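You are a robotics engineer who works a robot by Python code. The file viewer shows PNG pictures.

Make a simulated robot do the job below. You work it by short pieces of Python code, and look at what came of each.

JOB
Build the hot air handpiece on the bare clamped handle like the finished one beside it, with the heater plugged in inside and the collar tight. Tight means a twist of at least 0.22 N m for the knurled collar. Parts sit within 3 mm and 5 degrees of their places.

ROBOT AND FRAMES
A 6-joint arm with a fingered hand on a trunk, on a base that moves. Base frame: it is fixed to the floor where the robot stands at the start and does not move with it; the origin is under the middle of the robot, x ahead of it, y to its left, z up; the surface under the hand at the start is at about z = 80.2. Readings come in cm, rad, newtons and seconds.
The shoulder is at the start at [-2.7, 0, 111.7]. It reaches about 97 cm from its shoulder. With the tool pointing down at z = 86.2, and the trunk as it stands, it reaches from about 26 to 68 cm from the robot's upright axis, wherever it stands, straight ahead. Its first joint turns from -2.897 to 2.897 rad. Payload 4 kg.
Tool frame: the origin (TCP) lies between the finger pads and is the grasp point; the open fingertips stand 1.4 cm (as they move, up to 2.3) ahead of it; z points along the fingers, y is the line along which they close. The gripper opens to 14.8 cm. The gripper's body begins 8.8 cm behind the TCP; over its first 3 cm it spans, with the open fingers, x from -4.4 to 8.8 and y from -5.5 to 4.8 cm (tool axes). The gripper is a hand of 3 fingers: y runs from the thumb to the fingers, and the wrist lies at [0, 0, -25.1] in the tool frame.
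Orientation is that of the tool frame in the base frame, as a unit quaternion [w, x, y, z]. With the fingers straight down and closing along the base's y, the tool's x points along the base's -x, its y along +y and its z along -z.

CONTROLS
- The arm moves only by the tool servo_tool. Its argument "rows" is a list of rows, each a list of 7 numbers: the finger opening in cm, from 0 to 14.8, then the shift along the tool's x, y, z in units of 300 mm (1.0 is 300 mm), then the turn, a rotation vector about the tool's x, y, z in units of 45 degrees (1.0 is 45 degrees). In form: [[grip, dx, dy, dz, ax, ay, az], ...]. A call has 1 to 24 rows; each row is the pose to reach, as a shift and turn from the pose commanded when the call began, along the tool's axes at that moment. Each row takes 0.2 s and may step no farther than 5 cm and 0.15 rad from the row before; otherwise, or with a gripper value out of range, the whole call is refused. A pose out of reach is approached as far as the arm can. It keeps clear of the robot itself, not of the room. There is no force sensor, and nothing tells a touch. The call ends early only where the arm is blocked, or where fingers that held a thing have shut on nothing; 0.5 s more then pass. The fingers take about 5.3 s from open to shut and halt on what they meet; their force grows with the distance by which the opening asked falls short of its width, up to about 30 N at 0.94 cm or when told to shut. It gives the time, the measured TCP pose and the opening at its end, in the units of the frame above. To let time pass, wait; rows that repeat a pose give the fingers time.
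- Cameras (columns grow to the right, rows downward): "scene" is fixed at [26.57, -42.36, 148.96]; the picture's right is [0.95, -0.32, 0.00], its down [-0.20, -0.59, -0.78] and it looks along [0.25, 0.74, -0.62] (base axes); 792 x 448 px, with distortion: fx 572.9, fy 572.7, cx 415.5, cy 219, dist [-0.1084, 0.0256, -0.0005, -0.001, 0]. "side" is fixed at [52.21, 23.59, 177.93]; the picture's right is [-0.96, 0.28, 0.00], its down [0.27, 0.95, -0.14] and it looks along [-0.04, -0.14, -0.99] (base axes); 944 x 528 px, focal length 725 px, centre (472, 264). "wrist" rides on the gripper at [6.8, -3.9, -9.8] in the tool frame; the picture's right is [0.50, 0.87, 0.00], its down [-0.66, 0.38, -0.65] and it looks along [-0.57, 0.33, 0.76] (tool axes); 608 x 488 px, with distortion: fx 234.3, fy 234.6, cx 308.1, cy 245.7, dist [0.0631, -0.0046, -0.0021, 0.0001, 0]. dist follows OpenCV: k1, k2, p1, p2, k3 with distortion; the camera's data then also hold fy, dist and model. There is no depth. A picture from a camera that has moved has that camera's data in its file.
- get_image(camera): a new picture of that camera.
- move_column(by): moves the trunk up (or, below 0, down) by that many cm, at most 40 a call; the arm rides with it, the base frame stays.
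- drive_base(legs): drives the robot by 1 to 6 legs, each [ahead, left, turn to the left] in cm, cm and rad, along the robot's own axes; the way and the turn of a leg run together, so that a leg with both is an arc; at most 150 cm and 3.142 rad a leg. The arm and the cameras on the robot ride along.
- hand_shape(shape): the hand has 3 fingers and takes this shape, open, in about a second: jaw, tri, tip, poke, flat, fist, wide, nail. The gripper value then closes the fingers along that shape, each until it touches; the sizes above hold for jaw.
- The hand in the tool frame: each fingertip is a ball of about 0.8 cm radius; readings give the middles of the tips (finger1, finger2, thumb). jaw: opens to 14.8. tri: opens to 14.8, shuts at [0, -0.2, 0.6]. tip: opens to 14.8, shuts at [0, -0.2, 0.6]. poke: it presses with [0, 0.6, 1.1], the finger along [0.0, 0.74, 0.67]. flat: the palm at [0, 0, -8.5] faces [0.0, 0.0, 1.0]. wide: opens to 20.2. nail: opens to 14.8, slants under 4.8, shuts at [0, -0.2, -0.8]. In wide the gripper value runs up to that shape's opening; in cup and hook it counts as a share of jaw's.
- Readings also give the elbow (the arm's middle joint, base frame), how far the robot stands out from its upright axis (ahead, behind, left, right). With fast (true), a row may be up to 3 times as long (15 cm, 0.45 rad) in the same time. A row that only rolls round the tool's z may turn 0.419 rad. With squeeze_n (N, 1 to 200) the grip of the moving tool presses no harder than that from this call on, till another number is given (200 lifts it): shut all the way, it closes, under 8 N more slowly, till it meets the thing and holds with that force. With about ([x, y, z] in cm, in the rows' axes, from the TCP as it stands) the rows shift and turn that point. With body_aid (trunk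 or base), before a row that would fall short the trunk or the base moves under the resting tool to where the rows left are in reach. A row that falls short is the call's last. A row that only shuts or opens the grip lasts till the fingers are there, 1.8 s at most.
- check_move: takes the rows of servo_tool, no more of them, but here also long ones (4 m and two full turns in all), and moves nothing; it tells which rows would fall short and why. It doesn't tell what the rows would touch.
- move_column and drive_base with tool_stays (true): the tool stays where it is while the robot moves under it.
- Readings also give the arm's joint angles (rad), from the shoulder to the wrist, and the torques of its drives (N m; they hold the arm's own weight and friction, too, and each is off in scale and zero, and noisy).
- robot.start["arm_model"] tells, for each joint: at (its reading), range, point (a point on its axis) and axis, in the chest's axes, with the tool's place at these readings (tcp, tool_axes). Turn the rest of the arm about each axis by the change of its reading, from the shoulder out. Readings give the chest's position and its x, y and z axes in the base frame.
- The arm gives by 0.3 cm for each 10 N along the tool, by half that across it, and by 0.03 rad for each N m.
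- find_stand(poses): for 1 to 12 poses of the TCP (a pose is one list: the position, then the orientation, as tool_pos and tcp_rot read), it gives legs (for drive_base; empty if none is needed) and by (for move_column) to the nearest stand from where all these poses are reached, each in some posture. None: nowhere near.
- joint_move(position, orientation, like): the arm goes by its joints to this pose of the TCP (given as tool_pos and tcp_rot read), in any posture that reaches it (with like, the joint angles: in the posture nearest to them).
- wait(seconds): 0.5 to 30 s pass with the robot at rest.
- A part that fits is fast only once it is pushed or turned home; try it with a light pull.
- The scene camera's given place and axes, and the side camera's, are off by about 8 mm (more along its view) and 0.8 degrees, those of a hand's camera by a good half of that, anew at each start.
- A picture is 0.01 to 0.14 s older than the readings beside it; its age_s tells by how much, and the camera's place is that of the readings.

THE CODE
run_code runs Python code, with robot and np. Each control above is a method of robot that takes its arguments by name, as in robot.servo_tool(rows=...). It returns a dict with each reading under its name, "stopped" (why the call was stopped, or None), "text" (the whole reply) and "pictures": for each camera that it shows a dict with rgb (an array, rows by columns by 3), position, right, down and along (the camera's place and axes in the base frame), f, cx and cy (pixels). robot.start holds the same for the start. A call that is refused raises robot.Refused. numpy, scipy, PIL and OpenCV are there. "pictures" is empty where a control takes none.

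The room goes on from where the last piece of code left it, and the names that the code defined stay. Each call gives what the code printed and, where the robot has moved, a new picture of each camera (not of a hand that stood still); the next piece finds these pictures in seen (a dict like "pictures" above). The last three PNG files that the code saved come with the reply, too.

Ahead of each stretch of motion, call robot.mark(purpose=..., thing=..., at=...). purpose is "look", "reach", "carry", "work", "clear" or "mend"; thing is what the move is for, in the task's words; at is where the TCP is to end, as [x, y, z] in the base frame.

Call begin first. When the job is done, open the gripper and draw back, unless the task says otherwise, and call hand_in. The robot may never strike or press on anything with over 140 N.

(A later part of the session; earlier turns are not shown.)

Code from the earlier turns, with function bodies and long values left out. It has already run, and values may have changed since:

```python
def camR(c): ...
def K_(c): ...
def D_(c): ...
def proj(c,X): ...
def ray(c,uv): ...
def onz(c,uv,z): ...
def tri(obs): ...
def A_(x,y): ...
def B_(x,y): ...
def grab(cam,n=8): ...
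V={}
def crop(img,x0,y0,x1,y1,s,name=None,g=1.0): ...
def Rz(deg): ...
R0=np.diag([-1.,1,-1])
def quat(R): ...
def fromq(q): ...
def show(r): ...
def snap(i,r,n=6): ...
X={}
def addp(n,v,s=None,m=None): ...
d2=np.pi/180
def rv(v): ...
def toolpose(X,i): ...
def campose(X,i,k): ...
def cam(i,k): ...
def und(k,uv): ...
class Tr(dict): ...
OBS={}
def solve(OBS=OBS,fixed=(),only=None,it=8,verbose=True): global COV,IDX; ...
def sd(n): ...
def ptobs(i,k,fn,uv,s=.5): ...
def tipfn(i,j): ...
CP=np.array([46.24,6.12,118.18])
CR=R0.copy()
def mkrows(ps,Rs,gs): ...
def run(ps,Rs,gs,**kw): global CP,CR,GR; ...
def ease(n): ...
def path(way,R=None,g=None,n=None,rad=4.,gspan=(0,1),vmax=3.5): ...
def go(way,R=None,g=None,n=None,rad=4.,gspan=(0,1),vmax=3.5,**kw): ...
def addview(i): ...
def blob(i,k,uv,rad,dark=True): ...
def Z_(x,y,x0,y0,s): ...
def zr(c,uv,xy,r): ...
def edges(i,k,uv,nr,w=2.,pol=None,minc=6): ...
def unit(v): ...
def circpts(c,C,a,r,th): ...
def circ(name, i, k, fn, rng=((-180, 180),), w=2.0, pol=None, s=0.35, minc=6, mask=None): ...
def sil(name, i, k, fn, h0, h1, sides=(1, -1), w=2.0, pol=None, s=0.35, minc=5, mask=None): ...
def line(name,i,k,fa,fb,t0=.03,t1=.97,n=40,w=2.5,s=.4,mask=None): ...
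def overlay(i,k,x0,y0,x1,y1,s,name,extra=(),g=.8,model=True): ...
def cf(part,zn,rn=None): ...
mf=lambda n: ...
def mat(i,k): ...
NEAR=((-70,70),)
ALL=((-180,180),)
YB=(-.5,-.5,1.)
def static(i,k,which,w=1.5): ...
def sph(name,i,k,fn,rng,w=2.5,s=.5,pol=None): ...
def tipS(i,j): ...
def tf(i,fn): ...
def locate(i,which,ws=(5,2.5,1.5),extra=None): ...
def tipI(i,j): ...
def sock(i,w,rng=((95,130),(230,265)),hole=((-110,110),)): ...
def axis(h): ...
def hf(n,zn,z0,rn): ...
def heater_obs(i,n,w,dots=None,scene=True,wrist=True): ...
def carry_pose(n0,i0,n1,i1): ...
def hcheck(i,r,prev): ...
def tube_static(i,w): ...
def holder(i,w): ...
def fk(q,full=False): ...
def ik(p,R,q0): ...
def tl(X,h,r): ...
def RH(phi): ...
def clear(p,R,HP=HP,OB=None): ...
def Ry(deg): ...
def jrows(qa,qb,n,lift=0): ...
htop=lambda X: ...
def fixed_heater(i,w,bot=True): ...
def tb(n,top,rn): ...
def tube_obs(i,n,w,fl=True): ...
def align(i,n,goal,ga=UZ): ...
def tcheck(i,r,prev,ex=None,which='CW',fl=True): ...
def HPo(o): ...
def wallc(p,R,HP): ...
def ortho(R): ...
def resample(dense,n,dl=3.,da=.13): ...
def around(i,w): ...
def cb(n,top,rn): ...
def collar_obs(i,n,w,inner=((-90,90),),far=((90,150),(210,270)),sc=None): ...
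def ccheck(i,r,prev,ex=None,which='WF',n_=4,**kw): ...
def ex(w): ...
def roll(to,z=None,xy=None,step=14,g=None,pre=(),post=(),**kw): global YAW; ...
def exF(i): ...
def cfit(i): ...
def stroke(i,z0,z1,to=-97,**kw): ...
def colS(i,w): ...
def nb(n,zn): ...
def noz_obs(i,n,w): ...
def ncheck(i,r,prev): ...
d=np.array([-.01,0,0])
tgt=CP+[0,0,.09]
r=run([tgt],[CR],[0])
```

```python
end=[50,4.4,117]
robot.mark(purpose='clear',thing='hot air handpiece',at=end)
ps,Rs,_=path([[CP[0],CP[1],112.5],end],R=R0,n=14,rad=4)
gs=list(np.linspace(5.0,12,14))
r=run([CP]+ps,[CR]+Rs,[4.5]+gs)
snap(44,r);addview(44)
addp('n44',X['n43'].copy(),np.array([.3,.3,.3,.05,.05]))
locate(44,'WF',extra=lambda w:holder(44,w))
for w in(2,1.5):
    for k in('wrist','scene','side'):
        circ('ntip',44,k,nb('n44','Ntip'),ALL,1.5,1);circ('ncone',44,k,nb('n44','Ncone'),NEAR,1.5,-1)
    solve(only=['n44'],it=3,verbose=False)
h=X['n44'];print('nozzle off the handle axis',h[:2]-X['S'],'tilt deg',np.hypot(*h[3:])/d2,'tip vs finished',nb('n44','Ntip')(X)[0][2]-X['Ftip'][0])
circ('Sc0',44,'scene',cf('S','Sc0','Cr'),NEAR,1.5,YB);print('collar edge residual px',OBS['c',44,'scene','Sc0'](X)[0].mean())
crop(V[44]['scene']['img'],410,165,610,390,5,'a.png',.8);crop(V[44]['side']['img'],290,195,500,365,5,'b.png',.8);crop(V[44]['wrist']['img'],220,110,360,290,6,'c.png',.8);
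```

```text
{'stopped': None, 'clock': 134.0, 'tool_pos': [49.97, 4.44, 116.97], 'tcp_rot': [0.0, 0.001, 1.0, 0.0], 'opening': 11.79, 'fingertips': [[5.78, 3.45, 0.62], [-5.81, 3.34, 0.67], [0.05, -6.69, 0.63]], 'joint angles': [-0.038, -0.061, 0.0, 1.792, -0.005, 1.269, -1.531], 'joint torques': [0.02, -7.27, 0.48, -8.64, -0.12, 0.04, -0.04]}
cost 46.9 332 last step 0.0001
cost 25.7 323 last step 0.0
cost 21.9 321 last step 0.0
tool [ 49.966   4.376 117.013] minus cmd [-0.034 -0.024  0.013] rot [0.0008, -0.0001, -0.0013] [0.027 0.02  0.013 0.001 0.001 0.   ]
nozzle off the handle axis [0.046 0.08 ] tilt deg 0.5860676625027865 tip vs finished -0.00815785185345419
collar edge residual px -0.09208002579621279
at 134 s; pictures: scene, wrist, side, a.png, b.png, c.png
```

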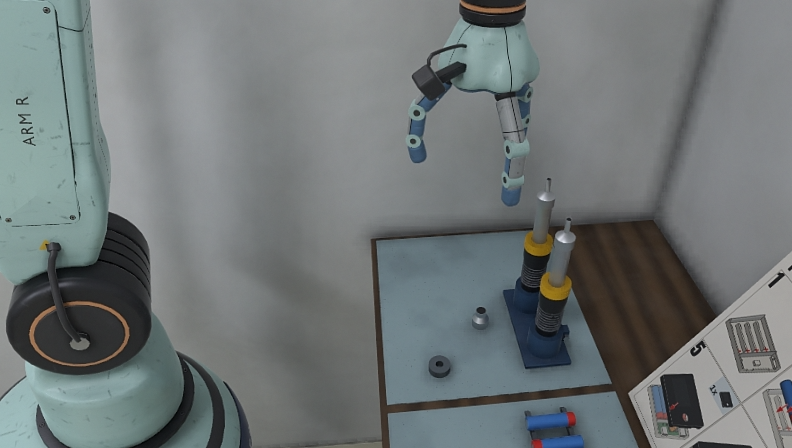

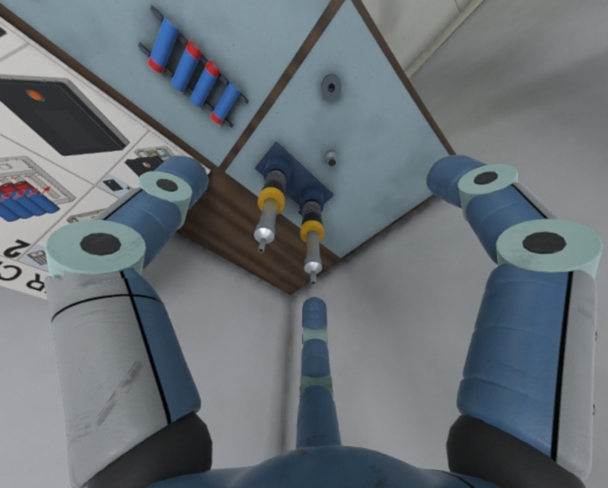

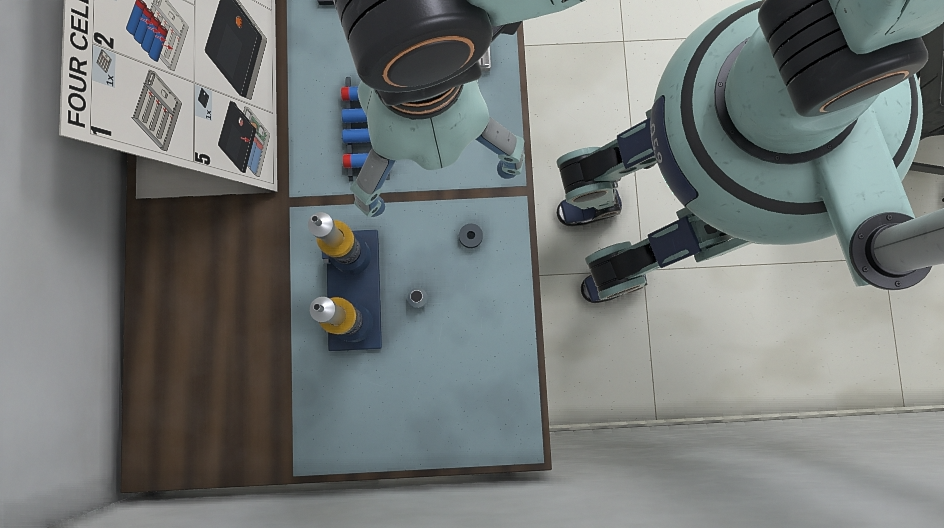

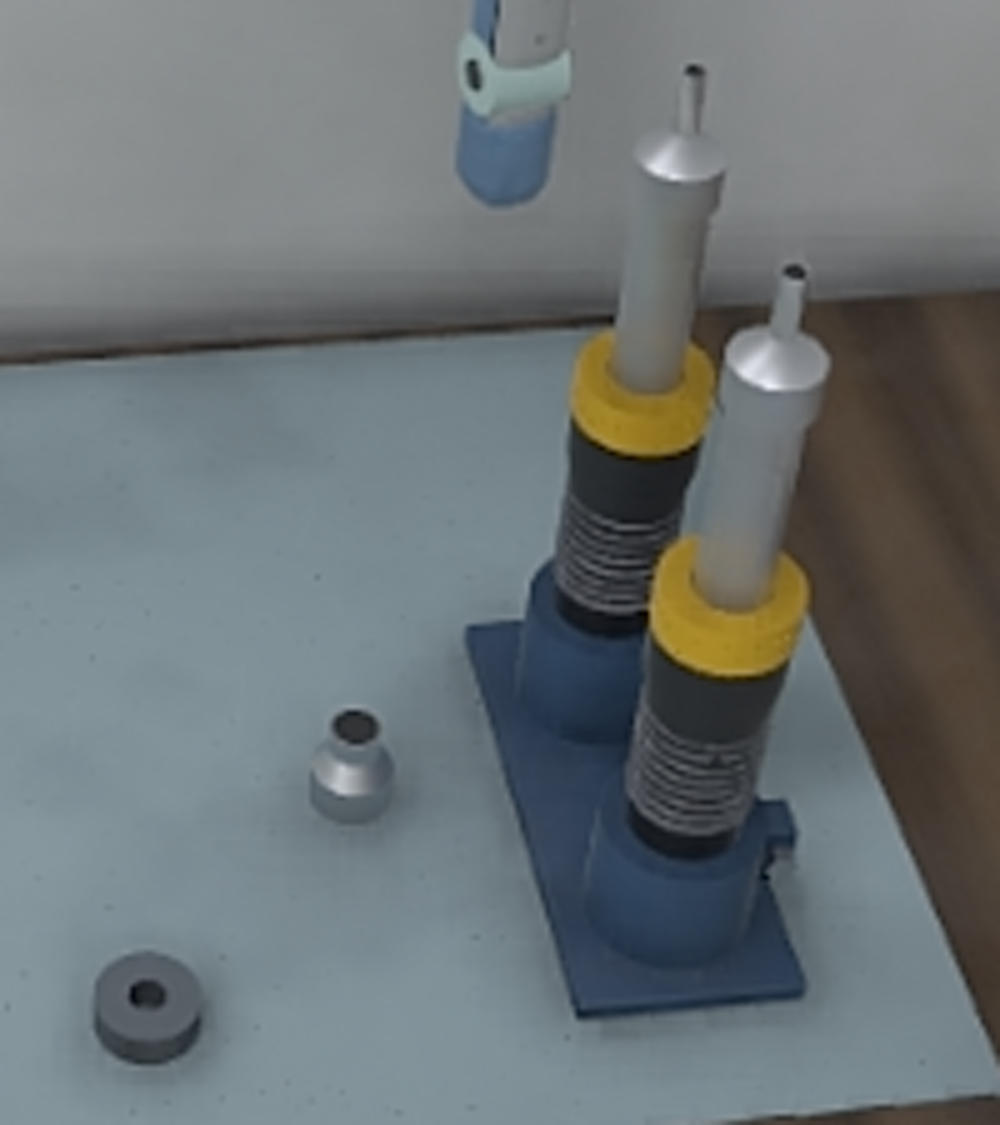

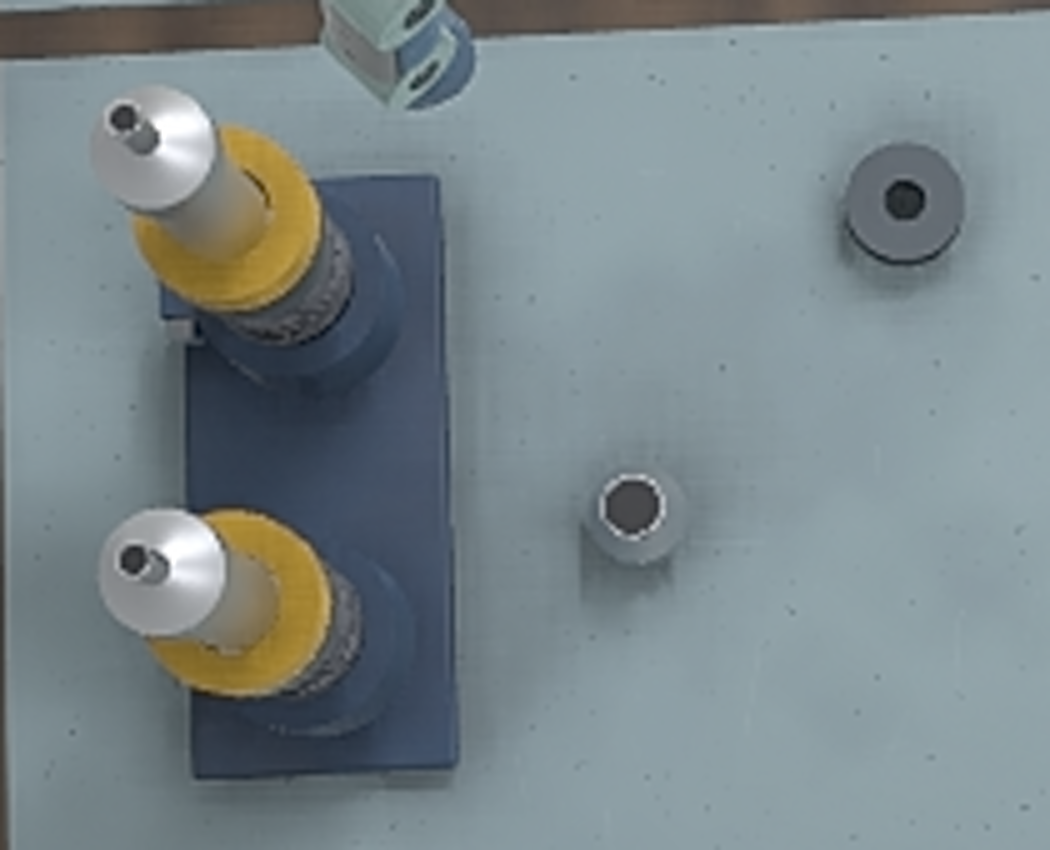

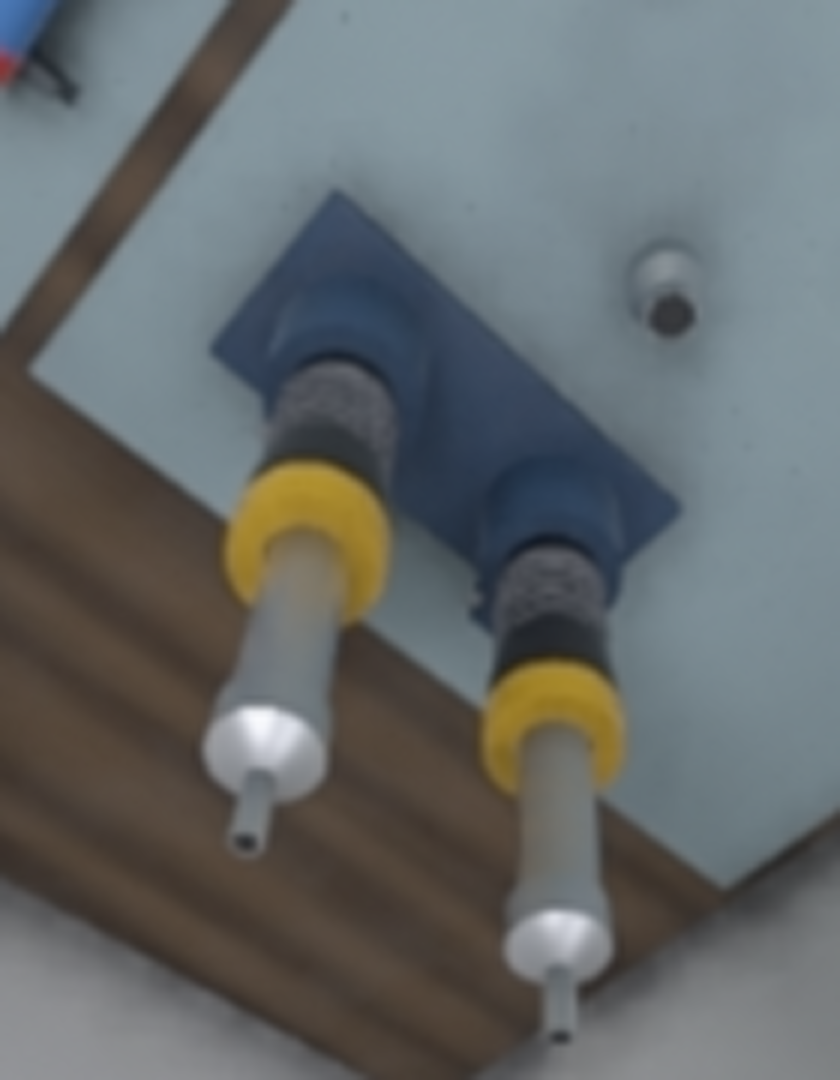

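Request:
hand_in()

```text
Handed in.
```

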